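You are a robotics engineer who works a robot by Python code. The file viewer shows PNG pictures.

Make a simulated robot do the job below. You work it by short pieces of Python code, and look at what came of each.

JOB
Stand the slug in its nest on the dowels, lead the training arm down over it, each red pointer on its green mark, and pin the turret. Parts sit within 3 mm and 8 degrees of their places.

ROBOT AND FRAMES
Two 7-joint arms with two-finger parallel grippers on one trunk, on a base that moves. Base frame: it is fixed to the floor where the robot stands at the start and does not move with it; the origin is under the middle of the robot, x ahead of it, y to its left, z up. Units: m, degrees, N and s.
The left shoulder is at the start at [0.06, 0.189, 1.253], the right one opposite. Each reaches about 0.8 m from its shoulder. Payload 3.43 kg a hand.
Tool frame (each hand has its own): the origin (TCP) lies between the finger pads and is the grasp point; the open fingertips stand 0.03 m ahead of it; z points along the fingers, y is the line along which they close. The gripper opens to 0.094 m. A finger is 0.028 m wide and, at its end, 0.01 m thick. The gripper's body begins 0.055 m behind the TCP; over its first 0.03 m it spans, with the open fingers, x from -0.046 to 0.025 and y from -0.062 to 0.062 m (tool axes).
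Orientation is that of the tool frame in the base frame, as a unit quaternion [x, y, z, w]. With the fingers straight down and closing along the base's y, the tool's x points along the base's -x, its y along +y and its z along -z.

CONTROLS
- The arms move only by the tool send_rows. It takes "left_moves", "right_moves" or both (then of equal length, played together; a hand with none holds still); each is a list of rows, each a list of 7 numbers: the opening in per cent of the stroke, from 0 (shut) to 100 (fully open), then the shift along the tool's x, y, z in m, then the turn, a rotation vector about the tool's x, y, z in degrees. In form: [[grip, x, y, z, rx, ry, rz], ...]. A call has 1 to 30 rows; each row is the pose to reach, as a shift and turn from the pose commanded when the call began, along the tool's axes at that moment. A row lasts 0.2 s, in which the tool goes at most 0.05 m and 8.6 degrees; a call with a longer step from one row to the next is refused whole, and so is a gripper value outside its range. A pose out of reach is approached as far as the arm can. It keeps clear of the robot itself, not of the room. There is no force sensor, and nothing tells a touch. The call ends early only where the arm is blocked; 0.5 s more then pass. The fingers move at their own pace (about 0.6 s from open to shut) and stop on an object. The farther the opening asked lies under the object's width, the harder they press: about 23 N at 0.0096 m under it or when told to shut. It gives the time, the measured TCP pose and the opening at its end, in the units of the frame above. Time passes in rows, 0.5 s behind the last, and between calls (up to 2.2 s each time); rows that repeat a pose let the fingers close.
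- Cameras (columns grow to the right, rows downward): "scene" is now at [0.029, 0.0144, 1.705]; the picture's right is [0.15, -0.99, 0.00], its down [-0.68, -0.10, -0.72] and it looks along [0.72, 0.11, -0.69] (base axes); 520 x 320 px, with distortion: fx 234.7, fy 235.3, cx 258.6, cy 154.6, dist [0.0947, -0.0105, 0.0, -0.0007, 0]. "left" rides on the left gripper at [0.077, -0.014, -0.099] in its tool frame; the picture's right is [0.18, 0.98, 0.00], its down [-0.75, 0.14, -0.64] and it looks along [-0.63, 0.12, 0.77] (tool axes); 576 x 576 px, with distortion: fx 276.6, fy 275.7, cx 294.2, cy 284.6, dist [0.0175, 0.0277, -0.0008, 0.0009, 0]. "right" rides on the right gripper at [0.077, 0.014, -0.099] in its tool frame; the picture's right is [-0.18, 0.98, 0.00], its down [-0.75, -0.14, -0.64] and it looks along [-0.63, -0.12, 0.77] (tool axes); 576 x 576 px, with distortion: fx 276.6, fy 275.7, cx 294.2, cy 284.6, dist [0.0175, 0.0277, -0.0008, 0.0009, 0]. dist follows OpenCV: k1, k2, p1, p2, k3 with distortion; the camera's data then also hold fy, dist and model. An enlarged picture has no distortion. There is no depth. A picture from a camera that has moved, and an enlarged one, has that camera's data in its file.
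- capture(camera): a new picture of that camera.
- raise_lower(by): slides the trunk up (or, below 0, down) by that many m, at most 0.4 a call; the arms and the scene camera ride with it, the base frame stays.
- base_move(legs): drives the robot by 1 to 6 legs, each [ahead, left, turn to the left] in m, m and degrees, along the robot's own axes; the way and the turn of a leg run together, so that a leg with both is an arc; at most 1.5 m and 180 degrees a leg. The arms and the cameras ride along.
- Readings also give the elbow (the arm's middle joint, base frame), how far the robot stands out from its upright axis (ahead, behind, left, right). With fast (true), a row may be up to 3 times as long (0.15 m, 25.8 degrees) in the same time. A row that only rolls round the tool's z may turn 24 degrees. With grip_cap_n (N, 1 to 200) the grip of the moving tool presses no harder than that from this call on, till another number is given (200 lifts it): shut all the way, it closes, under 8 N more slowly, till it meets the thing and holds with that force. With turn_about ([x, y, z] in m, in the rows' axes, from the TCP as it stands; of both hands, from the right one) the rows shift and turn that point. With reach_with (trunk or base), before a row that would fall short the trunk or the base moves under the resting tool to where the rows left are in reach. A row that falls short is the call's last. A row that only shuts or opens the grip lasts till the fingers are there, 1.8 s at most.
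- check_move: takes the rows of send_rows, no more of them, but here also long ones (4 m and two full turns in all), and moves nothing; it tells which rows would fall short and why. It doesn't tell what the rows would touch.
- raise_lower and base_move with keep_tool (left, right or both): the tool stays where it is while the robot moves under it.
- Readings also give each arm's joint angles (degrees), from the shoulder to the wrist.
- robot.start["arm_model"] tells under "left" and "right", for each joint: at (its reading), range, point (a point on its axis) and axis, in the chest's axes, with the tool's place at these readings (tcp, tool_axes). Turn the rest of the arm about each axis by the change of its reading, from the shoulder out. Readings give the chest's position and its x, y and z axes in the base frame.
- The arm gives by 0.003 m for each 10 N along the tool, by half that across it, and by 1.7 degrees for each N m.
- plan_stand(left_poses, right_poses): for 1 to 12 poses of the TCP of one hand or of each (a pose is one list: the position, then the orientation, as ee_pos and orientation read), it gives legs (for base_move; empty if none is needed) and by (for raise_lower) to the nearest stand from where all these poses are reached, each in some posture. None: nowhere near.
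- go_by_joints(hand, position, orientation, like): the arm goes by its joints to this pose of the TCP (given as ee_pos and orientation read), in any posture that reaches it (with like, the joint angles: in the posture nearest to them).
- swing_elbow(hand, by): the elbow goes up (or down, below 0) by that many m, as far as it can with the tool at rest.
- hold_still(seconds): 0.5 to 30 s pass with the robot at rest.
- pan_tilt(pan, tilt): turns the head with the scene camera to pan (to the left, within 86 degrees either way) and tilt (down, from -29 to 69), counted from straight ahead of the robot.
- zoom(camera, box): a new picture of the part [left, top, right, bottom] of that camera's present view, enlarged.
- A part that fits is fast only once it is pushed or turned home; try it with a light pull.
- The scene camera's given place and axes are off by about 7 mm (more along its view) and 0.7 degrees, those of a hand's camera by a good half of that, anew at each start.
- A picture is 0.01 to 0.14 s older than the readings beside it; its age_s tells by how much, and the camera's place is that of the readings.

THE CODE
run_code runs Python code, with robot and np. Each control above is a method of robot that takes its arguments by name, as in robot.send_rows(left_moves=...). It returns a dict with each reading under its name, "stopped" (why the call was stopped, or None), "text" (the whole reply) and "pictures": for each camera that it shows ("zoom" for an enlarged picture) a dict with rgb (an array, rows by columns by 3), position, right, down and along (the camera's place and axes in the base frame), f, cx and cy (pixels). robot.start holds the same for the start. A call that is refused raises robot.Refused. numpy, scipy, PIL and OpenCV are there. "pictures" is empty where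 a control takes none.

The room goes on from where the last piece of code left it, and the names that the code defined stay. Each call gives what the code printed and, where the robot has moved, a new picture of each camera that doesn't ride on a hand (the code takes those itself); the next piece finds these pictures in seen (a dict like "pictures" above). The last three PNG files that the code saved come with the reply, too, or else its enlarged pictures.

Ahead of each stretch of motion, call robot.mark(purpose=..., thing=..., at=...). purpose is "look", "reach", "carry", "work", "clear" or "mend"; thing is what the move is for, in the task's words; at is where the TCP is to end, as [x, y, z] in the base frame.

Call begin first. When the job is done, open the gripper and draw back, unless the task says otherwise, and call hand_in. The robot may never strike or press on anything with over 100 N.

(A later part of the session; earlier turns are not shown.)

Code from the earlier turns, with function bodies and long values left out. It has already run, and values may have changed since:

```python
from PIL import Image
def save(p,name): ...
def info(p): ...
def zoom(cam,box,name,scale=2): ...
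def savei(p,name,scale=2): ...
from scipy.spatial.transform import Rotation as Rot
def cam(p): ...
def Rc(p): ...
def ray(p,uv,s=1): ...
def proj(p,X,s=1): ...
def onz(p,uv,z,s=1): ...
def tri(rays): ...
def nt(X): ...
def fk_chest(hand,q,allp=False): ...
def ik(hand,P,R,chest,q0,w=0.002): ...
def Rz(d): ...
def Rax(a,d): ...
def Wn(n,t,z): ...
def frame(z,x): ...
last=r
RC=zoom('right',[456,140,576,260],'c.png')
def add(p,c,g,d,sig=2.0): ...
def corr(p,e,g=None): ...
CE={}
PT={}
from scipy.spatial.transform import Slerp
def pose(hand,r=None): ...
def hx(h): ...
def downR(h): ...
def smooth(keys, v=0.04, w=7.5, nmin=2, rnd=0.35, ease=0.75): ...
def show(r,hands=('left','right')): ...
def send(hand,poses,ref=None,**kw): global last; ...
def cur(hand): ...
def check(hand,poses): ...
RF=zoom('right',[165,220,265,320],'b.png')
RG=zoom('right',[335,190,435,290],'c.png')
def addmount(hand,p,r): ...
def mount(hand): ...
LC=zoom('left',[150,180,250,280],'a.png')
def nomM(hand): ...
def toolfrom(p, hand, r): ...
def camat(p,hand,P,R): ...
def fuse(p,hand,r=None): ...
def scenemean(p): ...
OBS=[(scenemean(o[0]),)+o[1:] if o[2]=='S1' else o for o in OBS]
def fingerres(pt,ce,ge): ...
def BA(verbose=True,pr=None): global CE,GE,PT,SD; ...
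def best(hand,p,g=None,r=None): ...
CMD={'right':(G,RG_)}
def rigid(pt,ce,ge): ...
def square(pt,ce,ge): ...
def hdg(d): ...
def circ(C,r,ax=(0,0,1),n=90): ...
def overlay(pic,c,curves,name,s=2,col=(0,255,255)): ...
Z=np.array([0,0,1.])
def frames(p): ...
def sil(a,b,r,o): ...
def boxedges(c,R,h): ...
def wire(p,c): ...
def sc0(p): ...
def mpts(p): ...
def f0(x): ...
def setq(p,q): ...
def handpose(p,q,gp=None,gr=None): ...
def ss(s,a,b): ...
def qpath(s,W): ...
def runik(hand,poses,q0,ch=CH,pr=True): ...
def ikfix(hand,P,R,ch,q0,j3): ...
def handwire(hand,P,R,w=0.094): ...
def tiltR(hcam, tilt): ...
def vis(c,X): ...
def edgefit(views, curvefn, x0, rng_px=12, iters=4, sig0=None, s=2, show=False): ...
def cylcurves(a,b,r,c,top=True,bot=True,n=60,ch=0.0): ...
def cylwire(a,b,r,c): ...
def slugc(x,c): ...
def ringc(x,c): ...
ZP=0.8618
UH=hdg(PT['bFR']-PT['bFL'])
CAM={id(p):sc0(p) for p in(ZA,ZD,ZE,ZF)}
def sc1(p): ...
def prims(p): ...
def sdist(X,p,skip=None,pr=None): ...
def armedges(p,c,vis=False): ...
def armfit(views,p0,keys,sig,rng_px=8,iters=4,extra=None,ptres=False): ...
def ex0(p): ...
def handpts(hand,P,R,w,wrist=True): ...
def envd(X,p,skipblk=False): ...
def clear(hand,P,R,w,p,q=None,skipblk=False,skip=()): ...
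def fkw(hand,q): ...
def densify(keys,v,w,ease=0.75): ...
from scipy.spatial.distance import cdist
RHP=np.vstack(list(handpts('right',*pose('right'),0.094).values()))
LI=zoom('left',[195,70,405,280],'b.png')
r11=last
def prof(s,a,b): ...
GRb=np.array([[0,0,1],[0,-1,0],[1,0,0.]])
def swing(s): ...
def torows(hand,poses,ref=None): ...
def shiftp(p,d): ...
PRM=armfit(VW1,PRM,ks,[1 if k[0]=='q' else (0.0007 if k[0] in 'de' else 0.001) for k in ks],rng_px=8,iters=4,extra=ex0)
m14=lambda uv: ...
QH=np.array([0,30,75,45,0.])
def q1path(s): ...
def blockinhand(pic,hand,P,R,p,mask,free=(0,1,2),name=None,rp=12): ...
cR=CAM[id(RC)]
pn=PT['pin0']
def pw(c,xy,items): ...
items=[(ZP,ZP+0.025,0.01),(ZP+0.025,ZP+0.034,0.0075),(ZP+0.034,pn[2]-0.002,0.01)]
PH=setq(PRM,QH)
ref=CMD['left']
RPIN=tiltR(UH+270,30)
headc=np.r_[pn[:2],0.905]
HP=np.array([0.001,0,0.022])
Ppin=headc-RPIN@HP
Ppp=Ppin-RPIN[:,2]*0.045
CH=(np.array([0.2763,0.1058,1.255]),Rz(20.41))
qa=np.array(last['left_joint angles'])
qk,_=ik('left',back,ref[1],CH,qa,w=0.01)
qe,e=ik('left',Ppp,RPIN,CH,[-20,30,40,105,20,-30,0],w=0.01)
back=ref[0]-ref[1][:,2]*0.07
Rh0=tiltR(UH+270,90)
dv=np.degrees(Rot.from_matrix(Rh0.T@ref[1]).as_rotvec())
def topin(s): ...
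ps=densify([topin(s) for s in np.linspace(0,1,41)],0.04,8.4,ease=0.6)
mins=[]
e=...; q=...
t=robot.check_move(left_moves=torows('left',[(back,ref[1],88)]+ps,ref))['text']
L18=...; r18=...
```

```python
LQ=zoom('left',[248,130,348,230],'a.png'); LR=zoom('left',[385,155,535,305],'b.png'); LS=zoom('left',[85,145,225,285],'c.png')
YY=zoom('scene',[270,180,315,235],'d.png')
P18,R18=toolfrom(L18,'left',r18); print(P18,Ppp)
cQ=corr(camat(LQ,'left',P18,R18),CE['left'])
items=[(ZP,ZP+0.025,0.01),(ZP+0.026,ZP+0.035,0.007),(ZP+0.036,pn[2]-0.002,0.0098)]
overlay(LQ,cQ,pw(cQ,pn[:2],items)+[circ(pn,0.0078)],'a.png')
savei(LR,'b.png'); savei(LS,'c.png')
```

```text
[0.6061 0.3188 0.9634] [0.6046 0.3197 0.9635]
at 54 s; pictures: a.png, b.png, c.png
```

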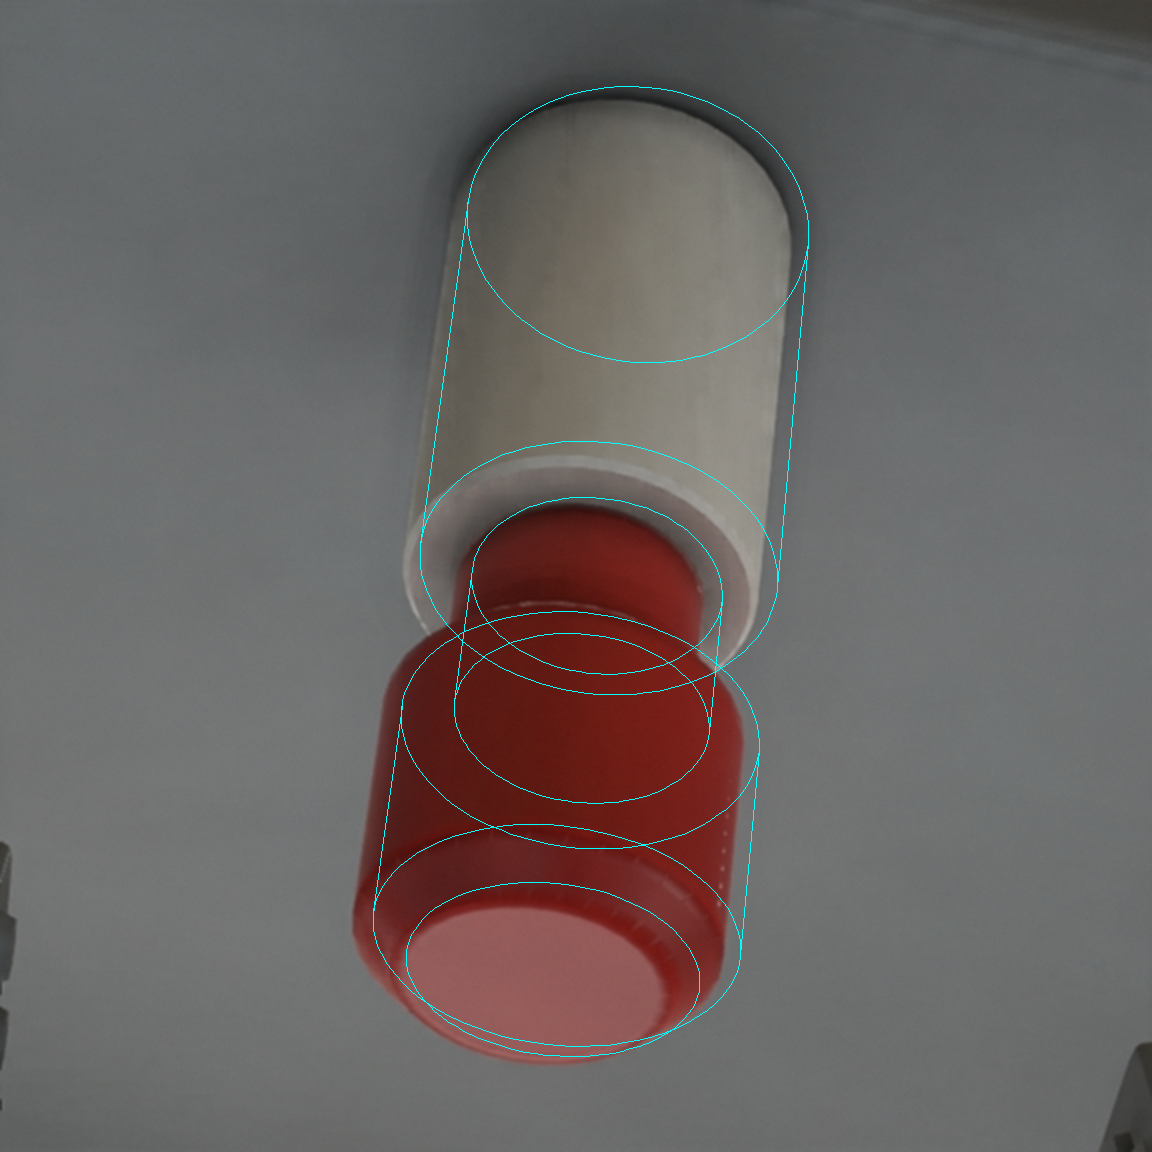

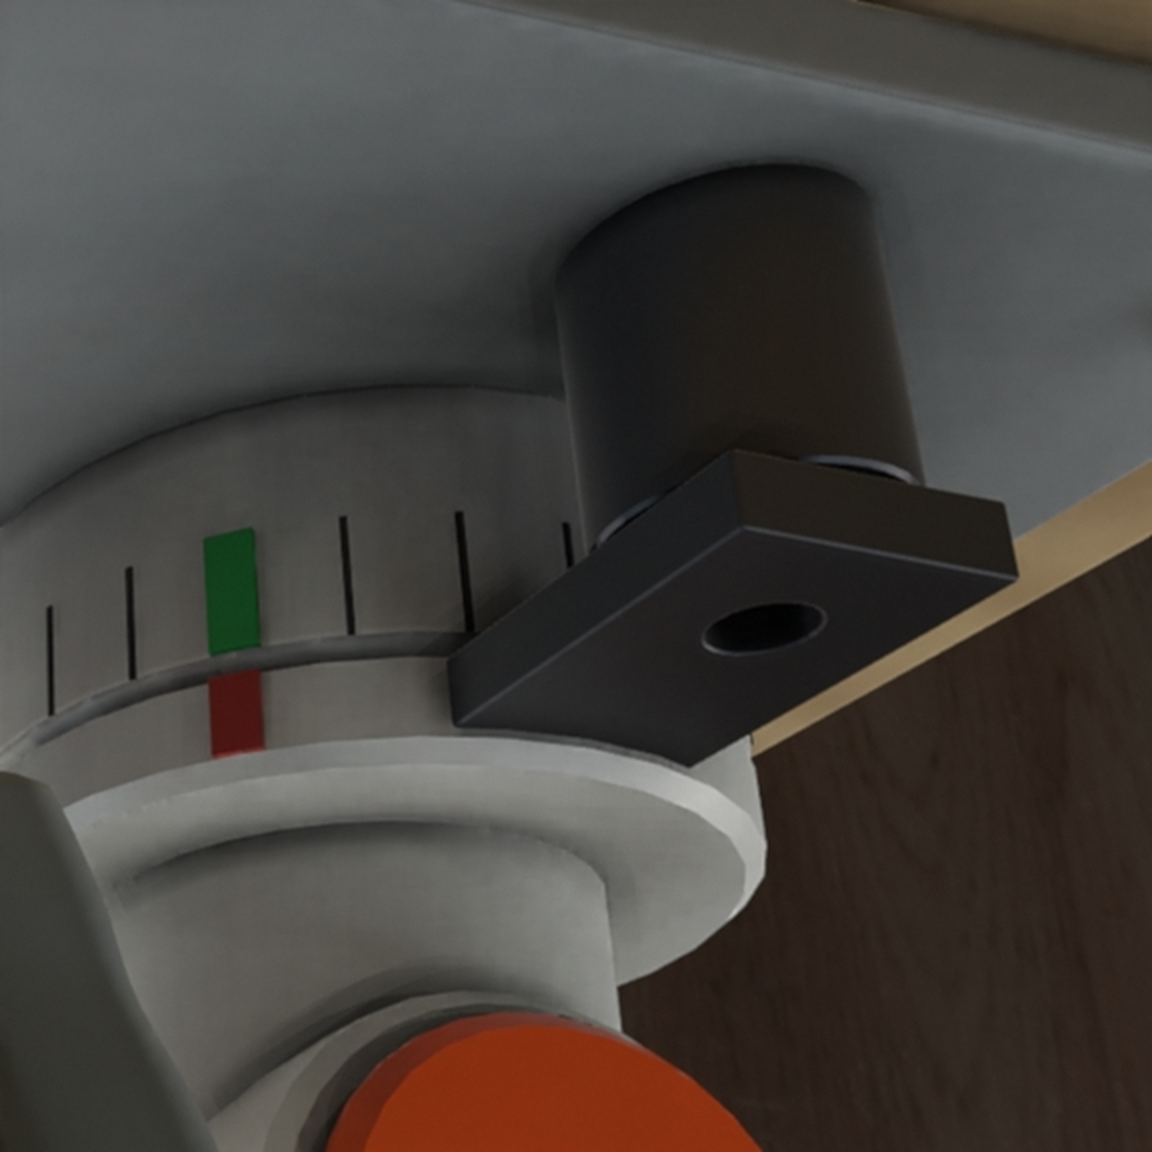

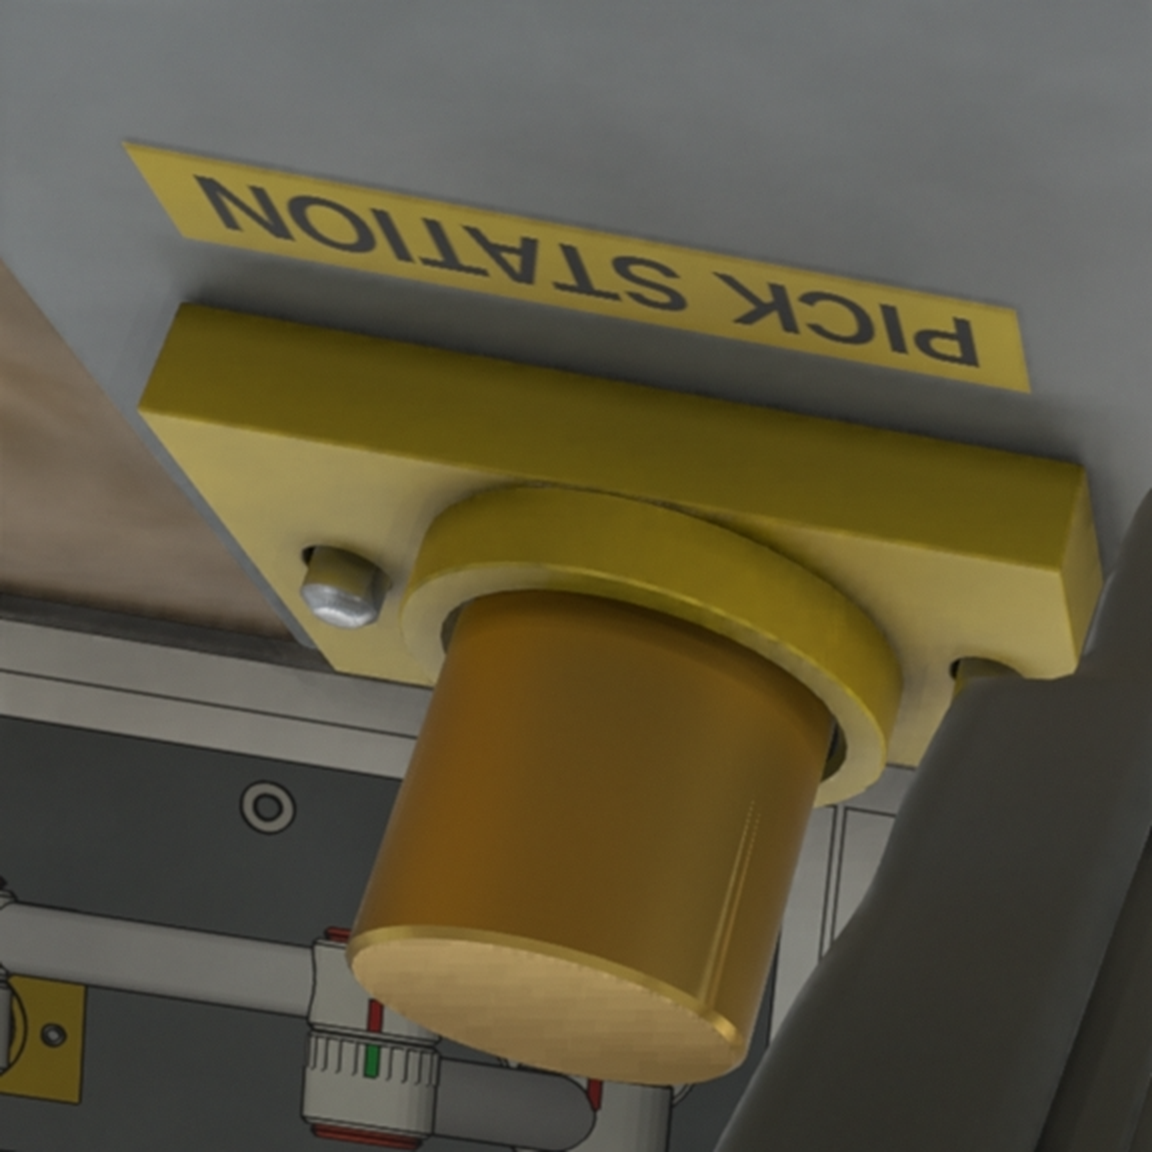

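```python
add(fuse(LQ,'left'),'left','L18',dict(pin0=(532,981)),4)
add(fuse(LS,'left'),'left','L18',dict(lBR=(122,140),lTR=(185,238),lBL=(1016,310),lTL=(1031,392)),2)
add(fuse(LS,'left'),'left','L18',dict(d2=(338,615)),3)
add(fuse(L18,'left'),'left','L18',dict(bFR=(27,150),bFL=(1115,390)),1.5)
add(fuse(LI,'left',r11),'left','L11',dict(d2=(486,331),lTR=(795,207),lBR=(904,195),lTL=(792,838),lBL=(877,831),bBR=(165,179)),2)
OBS=[o for o in OBS if not(o[2]=='L9' and o[3]=='pin0')]
BA(pr=['F','d1','d2','lTL','bFL','bFR','pin0','post','lug0'])
ref=best('left',L18,'L18',r18); pn=PT['pin0']
headc=np.r_[pn[:2],pn[2]-0.008]; Ppin=headc-RPIN@HP; print(RPIN.T@(Ppin-ref[0]))
ps=smooth([(*ref,50),(Ppin,RPIN,42)],v=0.025)+[(Ppin,RPIN,0)]
send('left',ps,ref); CMD['left']=(Ppin,RPIN)
L19=robot.capture(camera='left')['pictures']['left']; savei(L19,'a.png'); r19=last
LT=zoom('left',[225,140,375,290],'b.png')
```

```text
cost 37.65212528913207 215
scene [-2.3 -0.2 -5.7] [-0.19  0.26 -0.66] +- [2.  1.9 1.4] [0.11 0.11 0.07]
left [0.3 3.1 4.5] [ 0.07 -0.13  0.02] +- [0.3 0.5 0.6] [0.12 0.1  0.07]
right [ 0.5 -0.1  2.9] [-0.03  0.24  0.51] +- [0.2 0.5 0.7] [0.09 0.07 0.07]
{'L0': [0.25, -0.03, 0.17, -0.0, -0.02, -0.0], 'L1': [0.08, 0.04, 0.05, 0.0, -0.01, 0.0], 'L11': [0.17, -0.22, -0.1, -0.01, -0.01, -0.01], 'L18': [-0.6, 0.3, 0.3, 0.01, 0.01, 0.0], 'L9': [-0.58, 0.31, 0.1, 0.0, 0.02, 0.01], 'R0': [0.07, 0.02, 0.09, 0.01, -0.02, 0.01], 'R1': [-0.27, -0.06, -0.36, -0.01, 0.01, -0.03], 'R2': [0.19, -0.38, -0.02, -0.01, -0.0, 0.01], 'R4': [0.67, 0.1, -0.27, 0.02, -0.02, 0.01], 'S0': [0.21, 0.03, -0.09, -0.0, -0.02, 0.01], 'S1': [-0.21, -0.04, 0.23, -0.01, 0.0, 0.0], 'S2': [-0.02, -0.05, -0.09, -0.0, 0.01, -0.01]}
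F [0.0137 0.0007 0.0295] [ 0.0131 -0.004   0.0295] [0.1 0.2 0.7]
d1 [0.7567 0.2992 0.8816] [0.8134 0.0181 0.8816] [0.3 0.3 0.8]
d2 [0.7824 0.2319 0.8816] [ 0.8143 -0.0539  0.8816] [0.3 0.3 0.8]
lTL [0.7196 0.2913 0.8623] [0.776  0.0236 0.8623] [0.3 0.3 0.7]
bFL [0.5647 0.499  0.8645] [0.7027 0.2721 0.8645] [0.5 0.5 0.8]
bFR [0.6876 0.1779 0.8645] [ 0.7066 -0.0717  0.8645] [0.3 0.3 0.8]
pin0 [0.6349 0.3307 0.9142] [0.7102 0.0899 0.9142] [0.4 0.4 0.8]
post [0.5909 0.4532 0.8929] [0.7114 0.22   0.8929] [0.7 0.5 1. ]
lug0 [0.5917 0.5024 0.9024] [0.7293 0.2659 0.9024] [0.7 0.5 1.1]
[('R0', 'd1', [3.8, 0.3])]
[0.0004 0.0004 0.0436]
t 55.5 stopped None chest [0.2769, 0.1044, 1.2558]
left [0.6247, 0.3269, 0.9265] [0.6993 0.0899 0.9265] [-0.173, 0.951, 0.049, 0.252] w 0.0188 [-23.2, 25.5, 60.7, 93.8, 24.1, -29.9, -0.6]
rows 5 err mm [-0.8 -0.2  0.8] deg [ 0.23  0.36 -0.21]
["left joints allow a turn about the tool's z of: [170.0, -190.0]"]
at 56 s; pictures: scene, a.png, b.png
```

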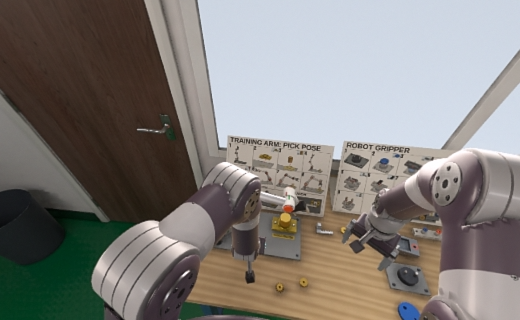

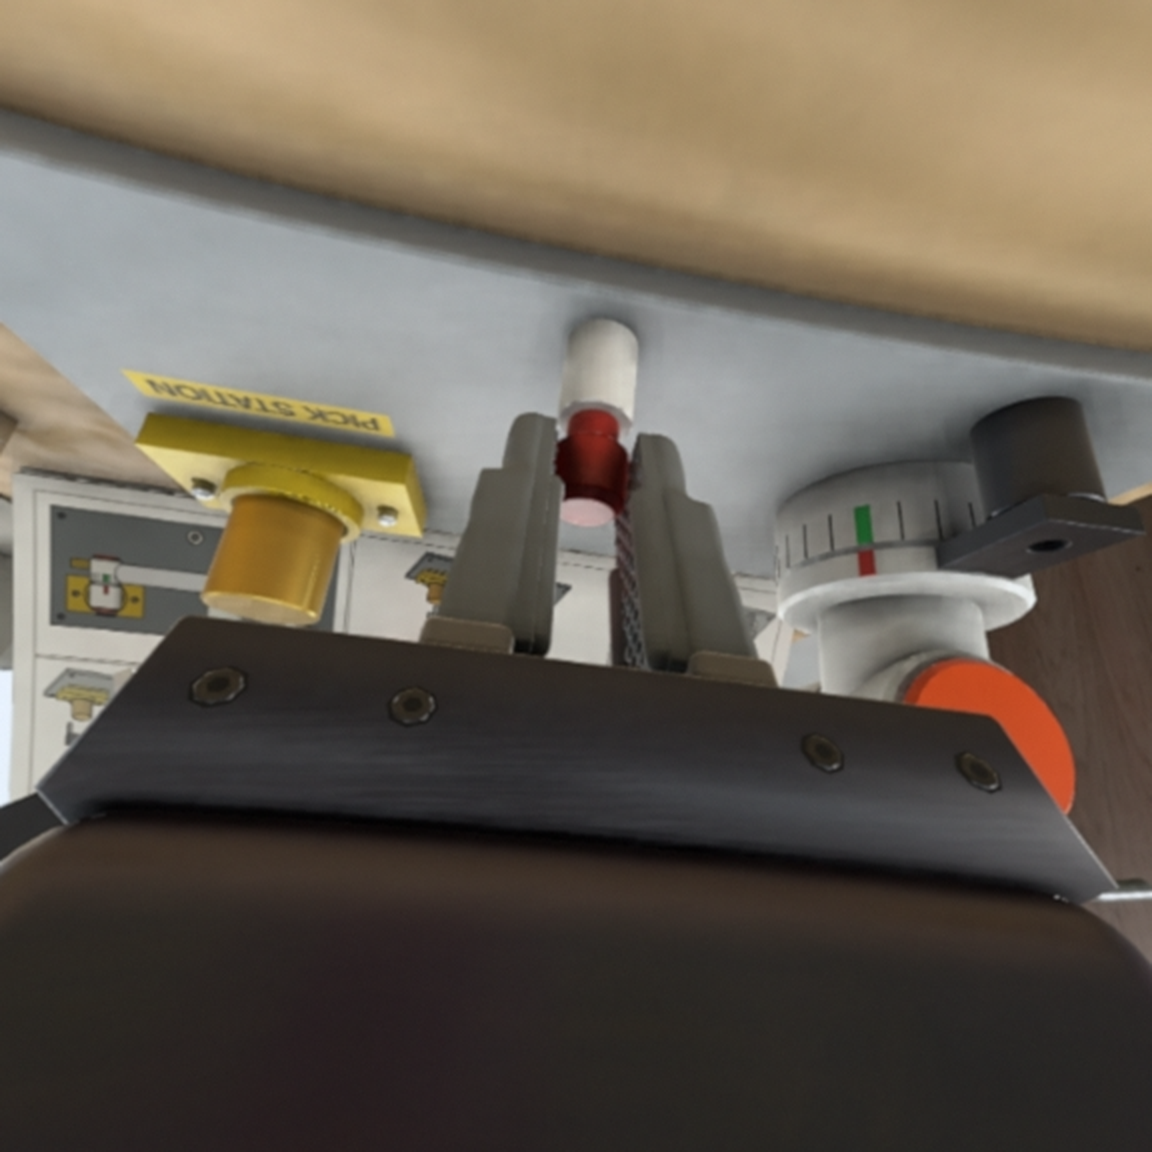

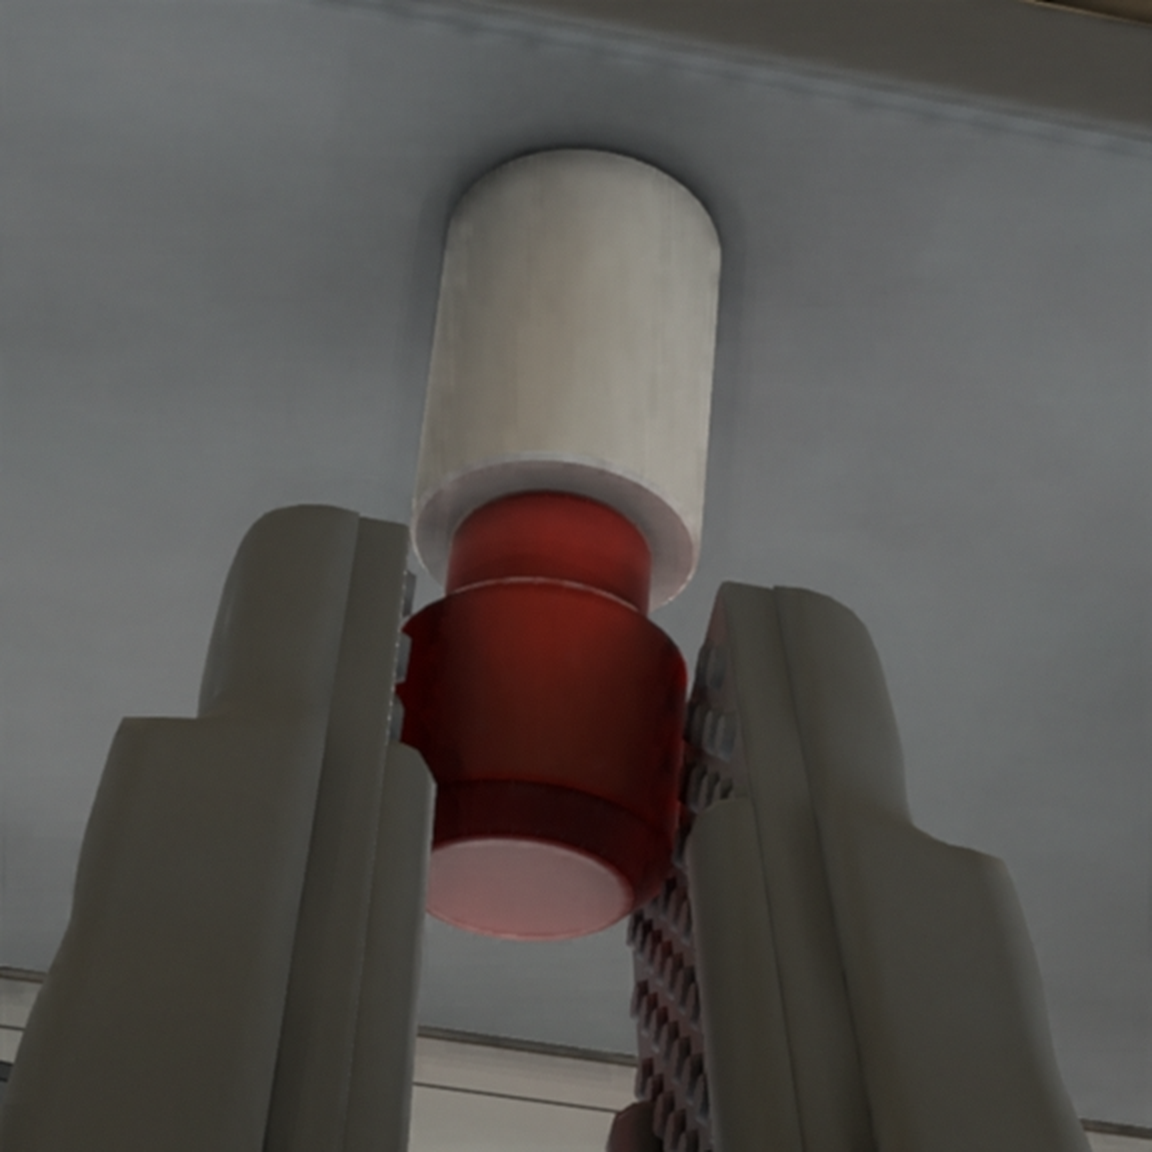

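```python
LU19=zoom('left',[55,160,225,330],'c.png'); LV19=zoom('left',[426,170,576,320],'c.png')
P19,R19=toolfrom(L19,'left',r19); ref=((2*P19+Ppin)/3,R19)
hov=ref[0]+np.r_[(PT['post']-pn)[:2],0.048]
ps=[(ref[0]+[0,0,dz],ref[1],0) for dz in(0.004,0.014,0.028)]+smooth([(ref[0]+[0,0,0.028],ref[1],0),(ref[0]+[0,0,0.052],ref[1],0),(hov,RPIN,0)],v=0.035,rnd=0.5,ease=0.5)
q=np.array(last['left_joint angles'])
for P,R,g in ps:
    q,e=ik('left',P,R,CH,q,w=0.01); print(nt(P).round(3),q.round(0),round(e,1),clear('left',P,R,0.02,PH,q,skip=('pin',)))
t=robot.check_move(left_moves=torows('left',ps,ref))['text']; print(t)
if 'every row' in t:
    robot.mark(purpose='carry',thing='pin',at=hov.tolist())
    send('left',ps,ref); CMD['left']=(hov,RPIN)
    L20=robot.capture(camera='left')['pictures']['left']; savei(L20,'a.png'); r20=last
    LW=zoom('left',[215,100,385,270],'b.png'); YZ=zoom('scene',[195,160,315,255],'c.png')
```

```text
[0.7  0.09 0.93] [-23.  25.  60.  94.  24. -29.  -1.] 0.0 ['fing-plate 35', 'body-cE 78']
[0.7  0.09 0.94] [-23.  23.  60.  96.  25. -29.  -2.] 0.0 ['fing-plate 45', 'body-cE 73']
[0.7   0.09  0.954] [-23.  20.  59.  98.  26. -28.  -3.] 0.0 ['fing-plate 59', 'body-cE 66']
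[0.7   0.09  0.967] [-23.  18.  57. 101.  27. -26.  -4.] 0.0 ['body-cE 60', 'wrist-cE 71']
[0.7   0.11  0.977] [-19.  15.  58. 103.  23. -26.  -4.] 0.0 ['body-cE 53', 'fing-S 65']
[0.7   0.143 0.976] [-12.  14.  60. 104.  14. -27.  -2.] 0.0 ['fing-S 35', 'body-cE 53']
[0.7   0.176 0.975] [ -4.  13.  61. 104.   5. -27.  -1.] 0.0 ['fing-cS 12', 'body-cE 53']
[0.701 0.208 0.974] [  3.  13.  61. 104.  -3. -28.   0.] 0.0 ['fing-cS 12', 'body-cE 63']
[0.701 0.22  0.974] [  6.  14.  60. 104.  -6. -28.   1.] 0.0 ['fing-cS 11', 'body-S 70']
every row is in reach
t 57.8 stopped None chest [0.276, 0.1049, 1.2517]
left [0.5792, 0.4489, 0.9749] [0.699  0.2201 0.9749] [-0.175, 0.95, 0.046, 0.255] w 0.0188 [6.4, 11.3, 62.0, 103.4, -6.9, -27.0, 1.0]
rows 9 err mm [-1.7 -0.5  0.8] deg [-0.09 -0.07 -0.08]
["left joints allow a turn about the tool's z of: [180.0, -170.0]"]
at 58 s; pictures: scene, a.png, b.png, c.png
```

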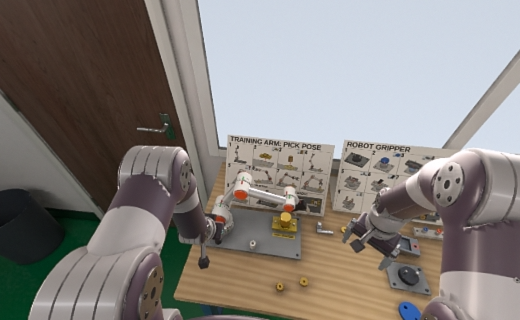

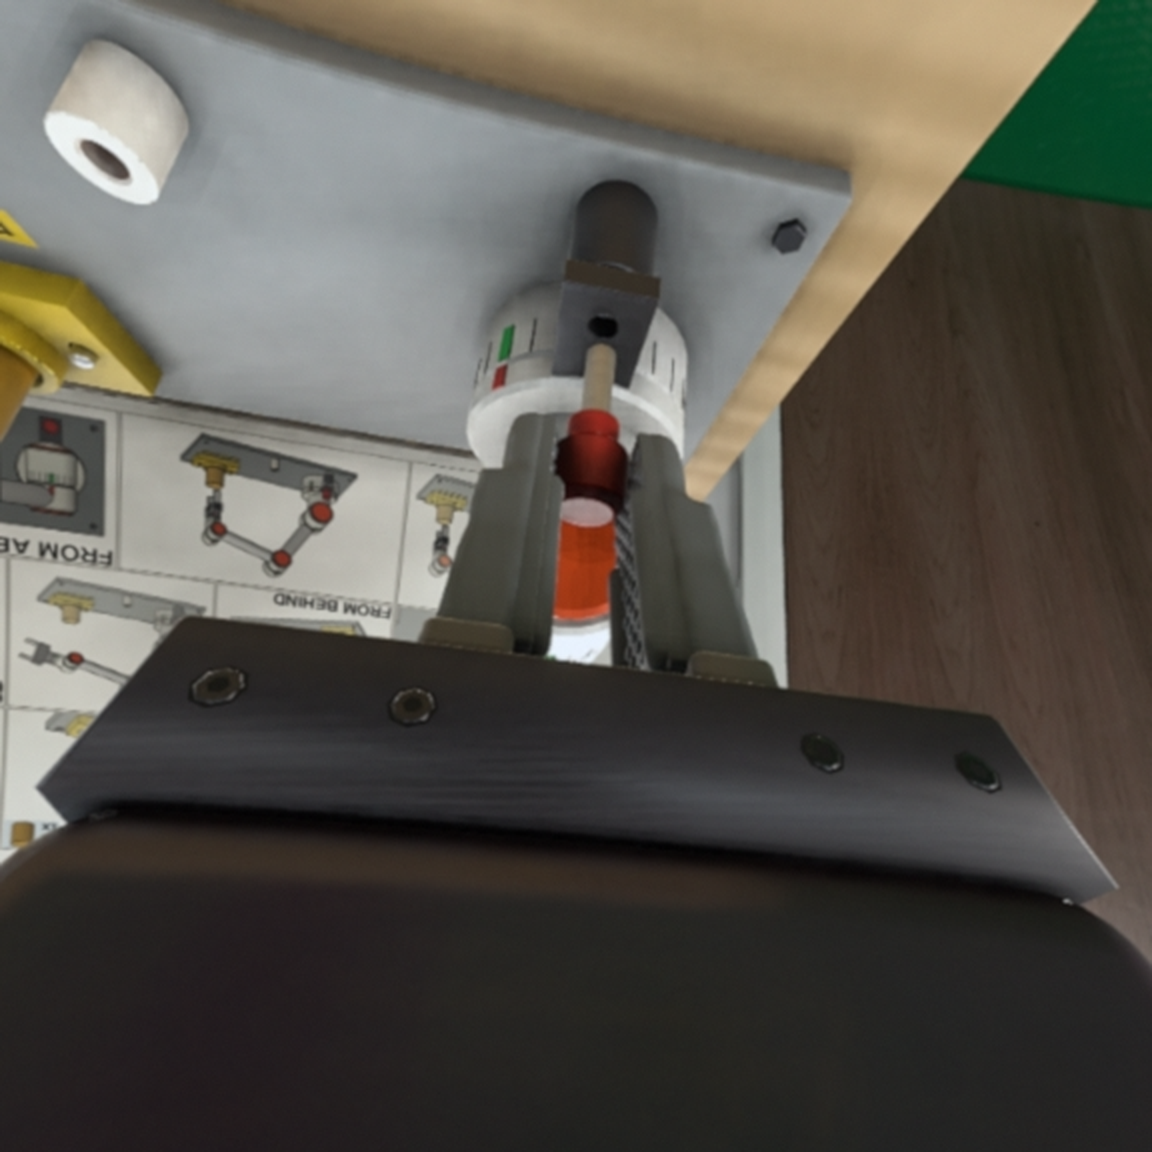

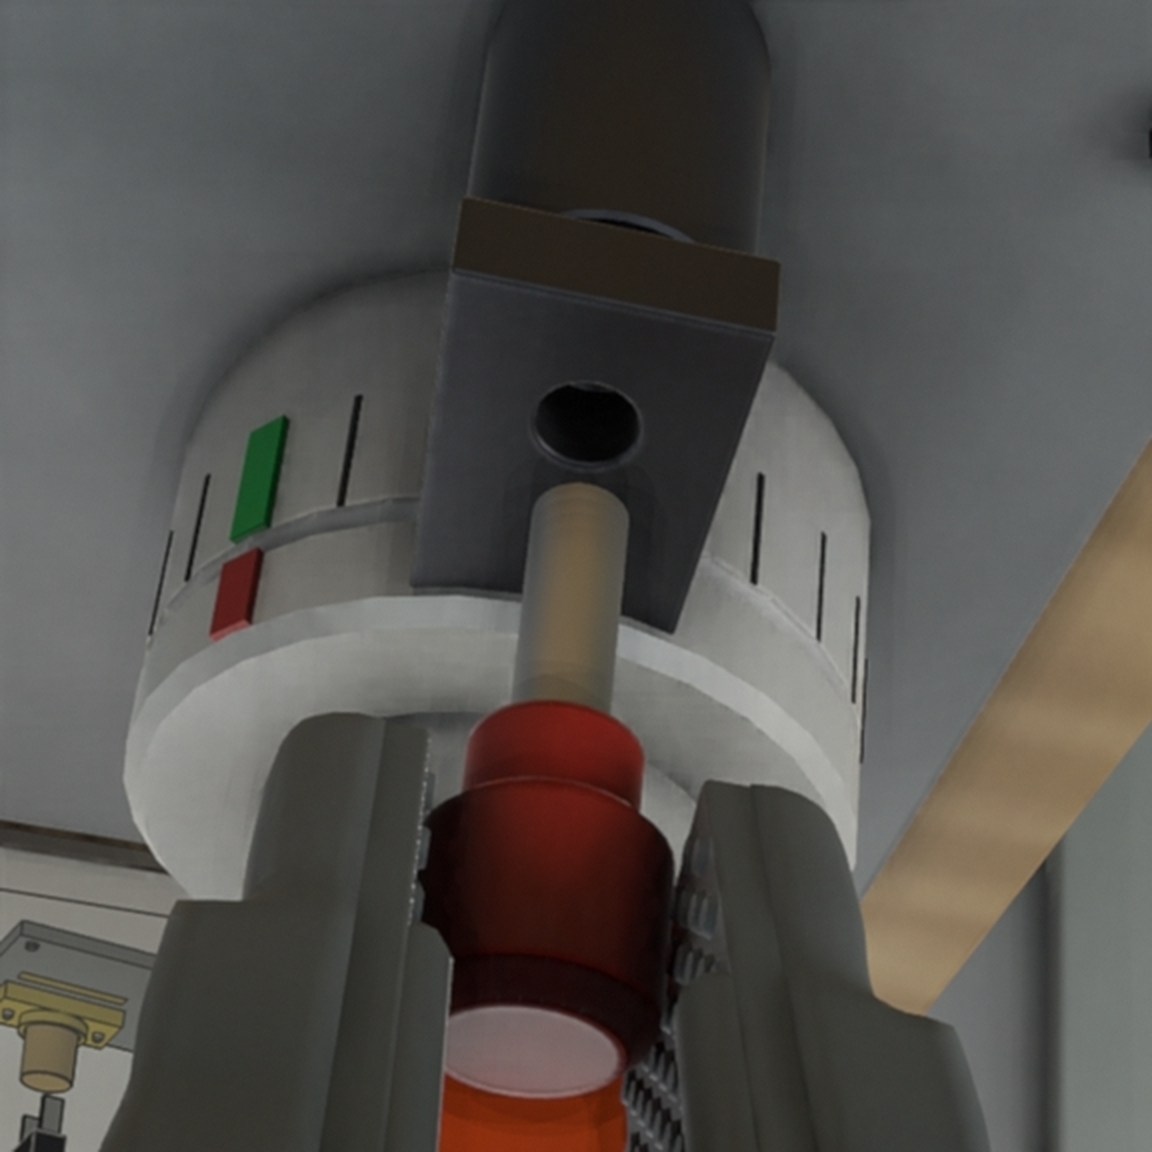

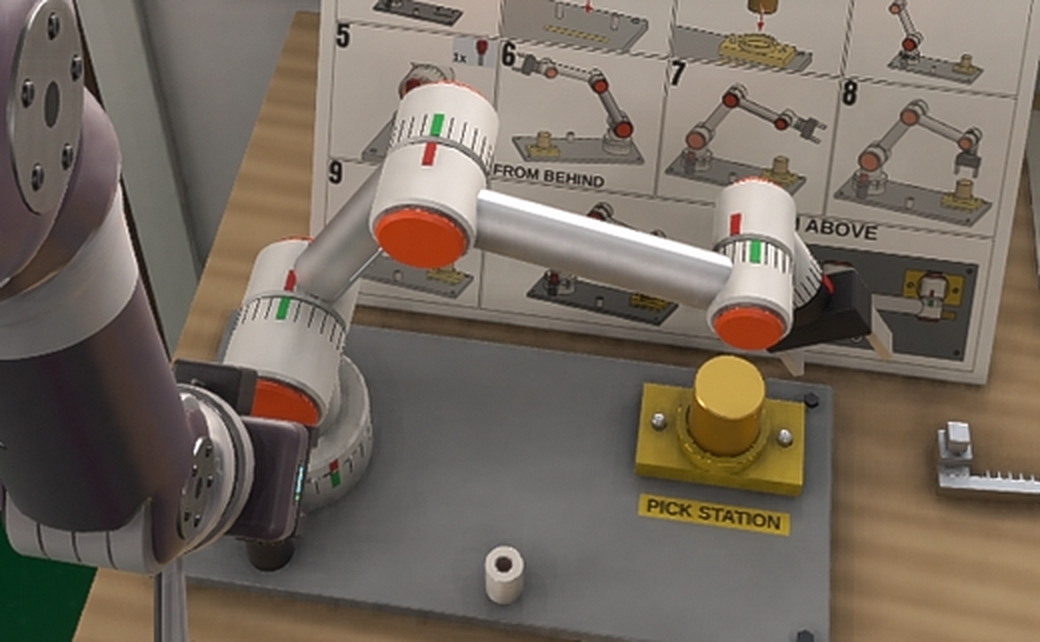

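```python
def scnow(p):
    q=sc1(p); q['position']=q['position']+np.array([0,0,p['position'][2]-1.705]); return q
def markang(pic,c,O,A,r,ref0,arange,name=None):
    im=np.asarray(pic['rgb']).astype(float); Rr,Gg,Bb=im[...,0],im[...,1],im[...,2]
    B=np.cross(A,ref0); th=np.radians(np.arange(-50,50.01,0.1)); out={}
    from scipy.ndimage import map_coordinates
    for col,sc,(a0,a1) in(('red',(Rr-np.maximum(Gg,Bb))/(Rr+Gg+Bb+20),arange[0]),('green',(Gg-np.maximum(Rr,Bb))/(Rr+Gg+Bb+20),arange[1])):
        prof=[]
        for a in np.linspace(a0,a1,9):
            X=O+A*a+r*(np.outer(np.cos(th),ref0)+np.outer(np.sin(th),B)); uv=proj(c,X); prof.append(map_coordinates(sc,[uv[:,1],uv[:,0]],order=1))
        pr=np.median(prof,0); j=pr.argmax(); thr=(pr[j]+max(0,np.median(pr)))/2; lo=j; hi=j
        while lo>0 and pr[lo]>thr: lo-=1
        while hi<len(pr)-1 and pr[hi]>thr: hi+=1
        out[col]=(np.degrees(th[lo]+th[hi])/2,np.degrees(th[hi]-th[lo]))
    return out
def measure(p,show=True):
    F=frames(p); A=F['A']; res={}; ims=[]
    for nm,O,r,ar in(('shoulder',F['S'],0.0307,((0.0235,0.029),(0.008,0.016))),('elbow',F['E'],0.0255,((0.007,0.014),(0.022,0.030))),('wrist',F['W'],0.0207,((0.022,0.029),(0.006,0.014)))):
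        u,v=proj(scnow(seen['scene']),O+A*0.018+Z*r)[0]
        pic=robot.zoom(camera='scene',box=[int(u-20),int(v-13),int(u+20),int(v+12)])['pictures']['zoom']; c=scnow(pic)
        o=markang(pic,c,O,A,r,Z,ar); res[nm]=o['red'][0]-o['green'][0]; print(nm,'pointer - mark %.2f deg'%res[nm],{k:np.round(v,1).tolist() for k,v in o.items()})
        ims.append(np.asarray(pic['rgb'])[:,130:390])
    Image.fromarray(np.hstack(ims).astype(np.uint8)).resize((1560,642),Image.LANCZOS).save('m.png')
    return res
Y1=zoom('scene',[205,168,275,232],'a.png'); Y2=zoom('scene',[245,178,315,222],'b.png')
ks=['q1','q2','q3','q4','q5']
mask1=lambda uv:~((uv[:,0]<430)&(uv[:,1]>440))
PH=armfit([(Y1,scnow(Y1),None,mask1),(Y2,scnow(Y2))],setq(PRM,[0,30.5,73.5,46,0]),ks,[3]*5,rng_px=8,iters=4)
overlay(Y1,scnow(Y1),wire(PH,scnow(Y1)),'a.png'); overlay(Y2,scnow(Y2),wire(PH,scnow(Y2)),'b.png')
res=measure(PH); print(info(Y1))
```

```text
n [179, 160] med 0.44
{'q1': '0.35+-0.05', 'q2': '29.38+-0.04', 'q3': '75.07+-0.09', 'q4': '45.10+-0.19', 'q5': '0.89+-0.55'}
shoulder pointer - mark -0.25 deg {'red': [-0.8, 9.4], 'green': [-0.5, 9.3]}
elbow pointer - mark -0.60 deg {'red': [0.4, 11.1], 'green': [1.0, 11.1]}
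wrist pointer - mark -29.30 deg {'red': [-29.7, 14.3], 'green': [-0.4, 13.5]}
{'position': [0.2976, 0.1272, 1.7049], 'right': [0.4821, -0.8761, -0.0003], 'down': [-0.6037, -0.332, -0.7248], 'along': [0.6349, 0.3496, -0.6889], 'f': 1193.8, 'cx': 353.8, 'cy': -67.7, 'age_s': 0.022}
at 58 s; pictures: a.png, b.png, m.png
```

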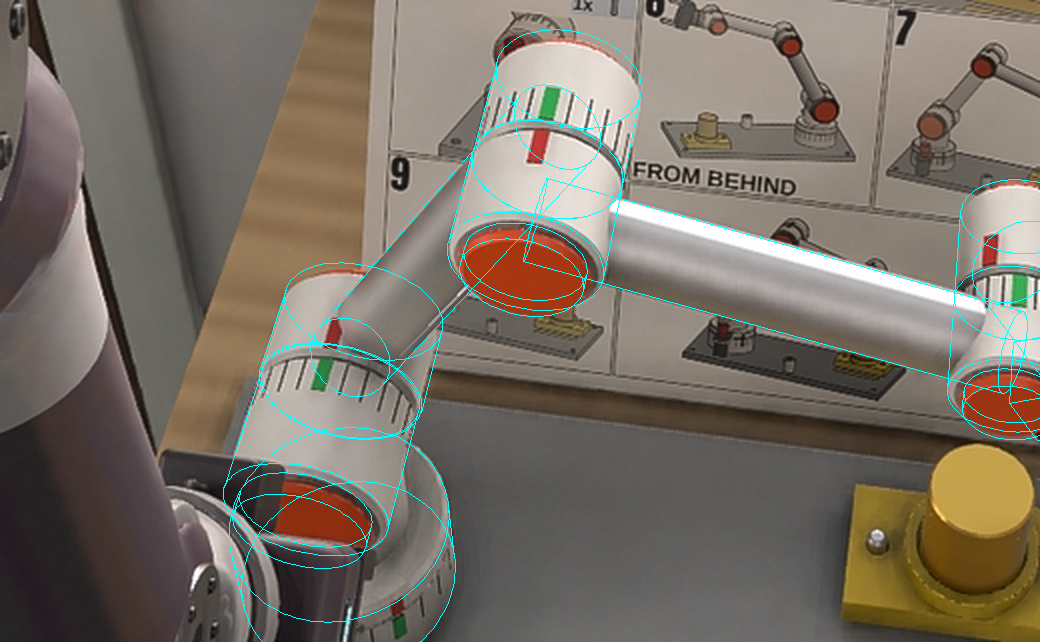

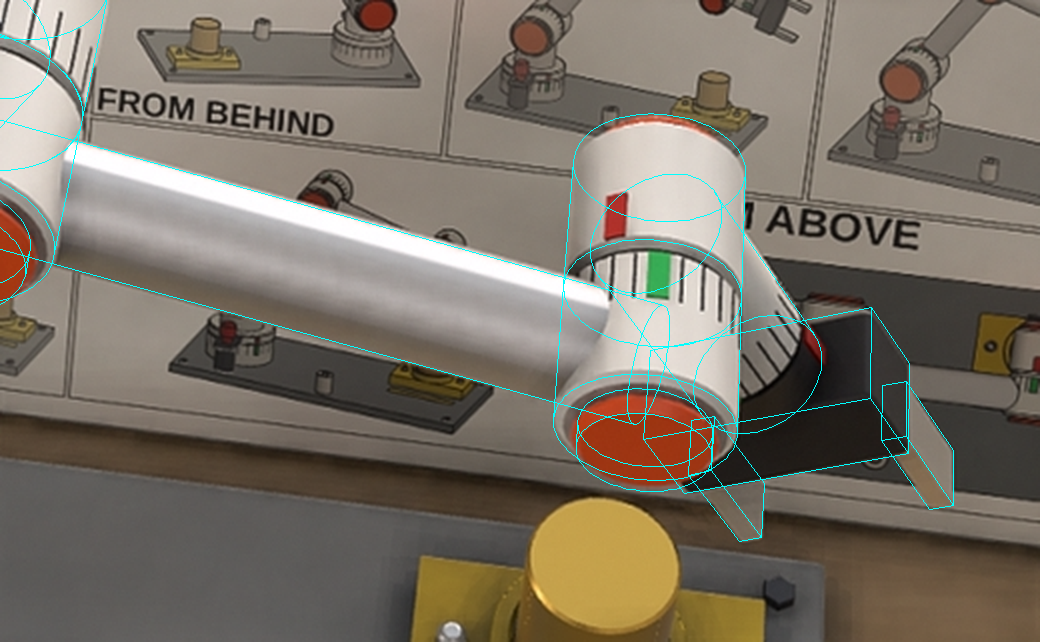

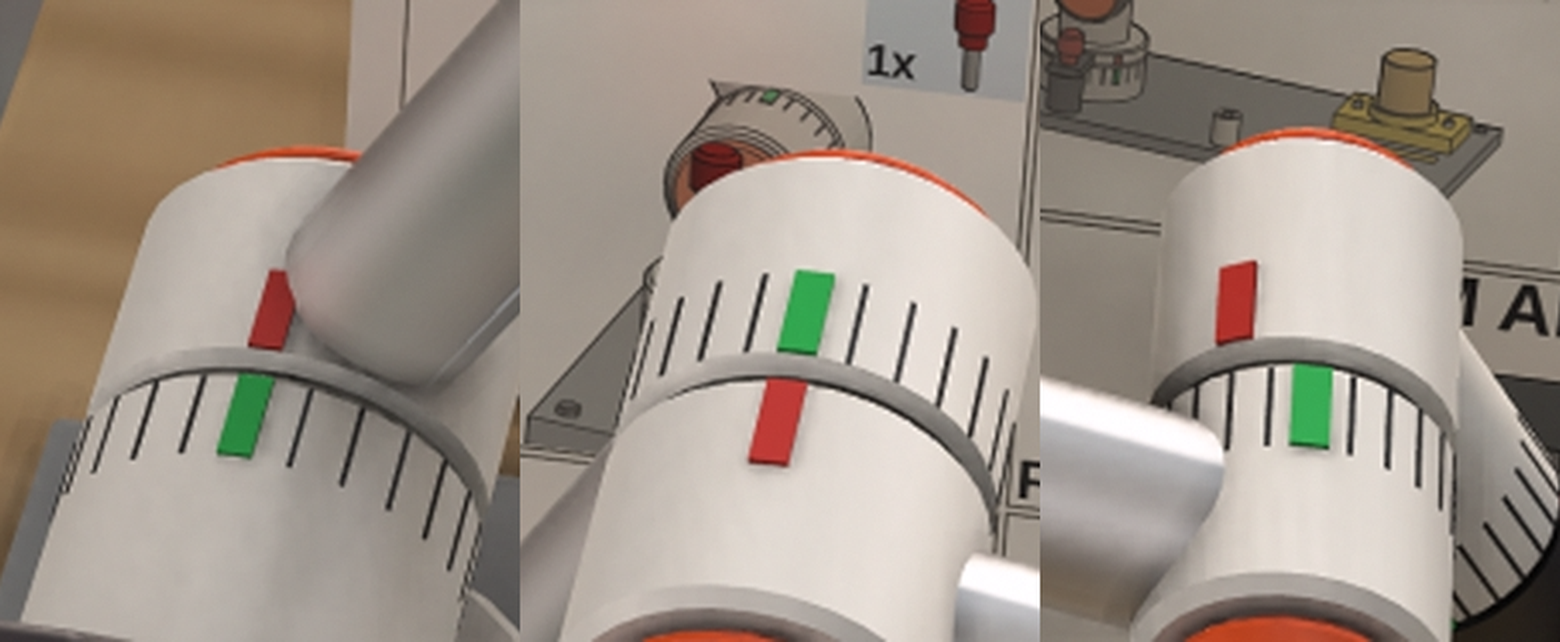

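```python
for h,p,w,uv,sy in(('right',RF,0.0749,(413,497),-1),('right',RG,0.0749,(495,494),1),('left',LC,0.0941,(372,478),-1)):
    c=corr(camat(p,h,np.zeros(3),np.eye(3)),CE[h]); o,d=ray(c,uv,2); print('rail end',o+d*(sy*(w/2+0.0007)-o[1])/d[1])
Qh=np.array([PH[k] for k in ks]); Qh[4]=0.3
GPb=np.array([-0.0455,0,0.0697])
Pg,Rg=handpose(PH,Qh,GPb,GRb); Ppre=Pg-Rg[:,2]*0.042; print(nt(Pg),nt(Ppre))
Rp=robot.capture(camera='right')['pictures']['right']; Pr,Rr_=toolfrom(Rp,'right',last); ref=(Pr,Rr_); print(Pr,CMD['right'][0])
CH=(np.array([0.2762,0.1056,1.252]),Rz(20.41))
qa=np.array(last['right_joint angles']); qb,e=ik('right',Ppre-Rg[:,2]*0.012,Rg,CH,[12,55,28,70,-115,-70,35],w=0.01); print(qa,qb.round(0),e)
Pa,Ra=fkw('right',qa); off=Pr-Pa
keysJ=[]
for s_ in np.linspace(0,1,17)[1:]:
    a=np.array([s_,s_**1.3,s_,s_**1.3,ss(s_,0.27,1.25)/ss(1,0.27,1.25),1-(1-s_)**1.5,s_]); q=qa+(qb-qa)*a; P,R=fkw('right',q); keysJ.append((P+off*(1-s_),R,100-45*ss(s_,0,0.6)))
ps=densify([(*ref,100)]+keysJ[:-1]+[(Ppre,Rg,55)],0.042,8.3,ease=0.6); print(len(ps))
q=qa
for P,R,g in ps:
    q,e=ik('right',P,R,CH,q,w=0.01); print(nt(P).round(3),q.round(0),round(e,1),clear('right',P,R,g*0.00094,PH,q))
print(robot.check_move(right_moves=torows('right',ps,ref))['text'])
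```

```text
rail end [ 0.0135 -0.0381  0.0025]
rail end [0.0136 0.0381 0.0028]
rail end [ 0.0132 -0.0478  0.0034]
[ 0.8162 -0.0912  1.0259] [ 0.8166 -0.1274  1.0472]
[0.7104 0.0107 1.0626] [0.7099 0.012  1.06  ]
[  9.2  11.2  34.1 108.6  -0.8  26.   26.7] [  16.   53.   23.   66. -121.  -75.   37.] 0.0005812493842346013
24
[ 0.68  -0.239  1.063] [  9.  11.  34. 108.  -1.  24.  27.] 0.0 ['fing-fin-1 143', 'body-W 176']
[ 0.71  -0.245  1.066] [  9.  11.  35. 106.  -1.  18.  28.] 0.0 ['fing-blk 132', 'body-W 172']
[ 0.743 -0.252  1.072] [ 10.  12.  36. 104.  -1.  10.  28.] 0.0 ['fing-fin-1 128', 'body-W 172']
[ 0.777 -0.261  1.08 ] [ 10.  13.  36. 102.  -2.   3.  30.] 0.0 ['fing-fin-1 138', 'cam-W 168']
[ 0.809 -0.269  1.092] [10. 14. 37. 99.  0. -4. 28.] 0.0 ['fing-board 131', 'cam-W 161']
[ 0.84  -0.277  1.106] [ 11.  15.  38.  96.  -1. -11.  29.] 0.0 ['fing-board 113', 'cam-W 158']
[ 0.869 -0.283  1.121] [ 11.  17.  38.  93.  -3. -18.  30.] 0.0 ['fing-board 99', 'cam-W 160']
[ 0.895 -0.284  1.137] [ 11.  19.  38.  91.  -7. -25.  31.] 0.0 ['fing-board 88', 'cam-blk 161']
[ 0.915 -0.279  1.151] [ 12.  21.  38.  88. -12. -31.  32.] 0.0 ['fing-board 79', 'cam-blk 161']
[ 0.931 -0.269  1.163] [ 12.  23.  38.  86. -19. -36.  33.] 0.0 ['fing-board 72', 'body-board 155']
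[ 0.942 -0.255  1.171] [ 12.  25.  38.  84. -26. -40.  33.] 0.0 ['fing-board 62', 'body-board 143']
[ 0.949 -0.238  1.177] [ 13.  27.  37.  82. -33. -45.  34.] 0.0 ['fing-board 55', 'body-board 133']
[ 0.952 -0.22   1.179] [ 13.  29.  36.  80. -41. -49.  35.] 0.0 ['fing-board 50', 'body-board 124']
[ 0.951 -0.201  1.178] [ 13.  31.  36.  79. -48. -52.  35.] 0.0 ['fing-board 48', 'body-board 118']
[ 0.946 -0.183  1.174] [ 14.  33.  35.  77. -56. -56.  35.] 0.0 ['fing-board 49', 'body-board 113']
[ 0.937 -0.166  1.168] [ 14.  35.  34.  76. -64. -59.  36.] 0.0 ['fing-board 52', 'body-board 110']
[ 0.926 -0.151  1.159] [ 14.  37.  33.  74. -71. -62.  36.] 0.0 ['fing-board 57', 'body-board 108']
[ 0.912 -0.139  1.147] [ 14.  39.  32.  73. -79. -65.  36.] 0.0 ['fing-board 64', 'body-board 108']
[ 0.895 -0.13   1.133] [ 15.  41.  31.  71. -87. -68.  36.] 0.0 ['fing-board 72', 'body-board 109']
[ 0.877 -0.125  1.117] [ 15.  44.  30.  70. -95. -70.  37.] 0.0 ['fing-W2 62', 'body-board 111']
[ 0.858 -0.124  1.099] [  15.   46.   29.   68. -103.  -72.   37.] 0.0 ['fing-blk 51', 'body-board 113']
[ 0.839 -0.126  1.078] [  15.   49.   28.   66. -111.  -74.   37.] 0.0 ['fing-blk 38', 'body-board 115']
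[ 0.822 -0.127  1.056] [  15.   51.   27.   64. -118.  -74.   37.] 0.0 ['fing-blk 32', 'body-board 114']
[ 0.817 -0.127  1.047] [  14.   52.   27.   64. -120.  -74.   37.] 0.0 ['fing-blk 31', 'body-blk 114']
every row is in reach
at 58 s; pictures: scene
```

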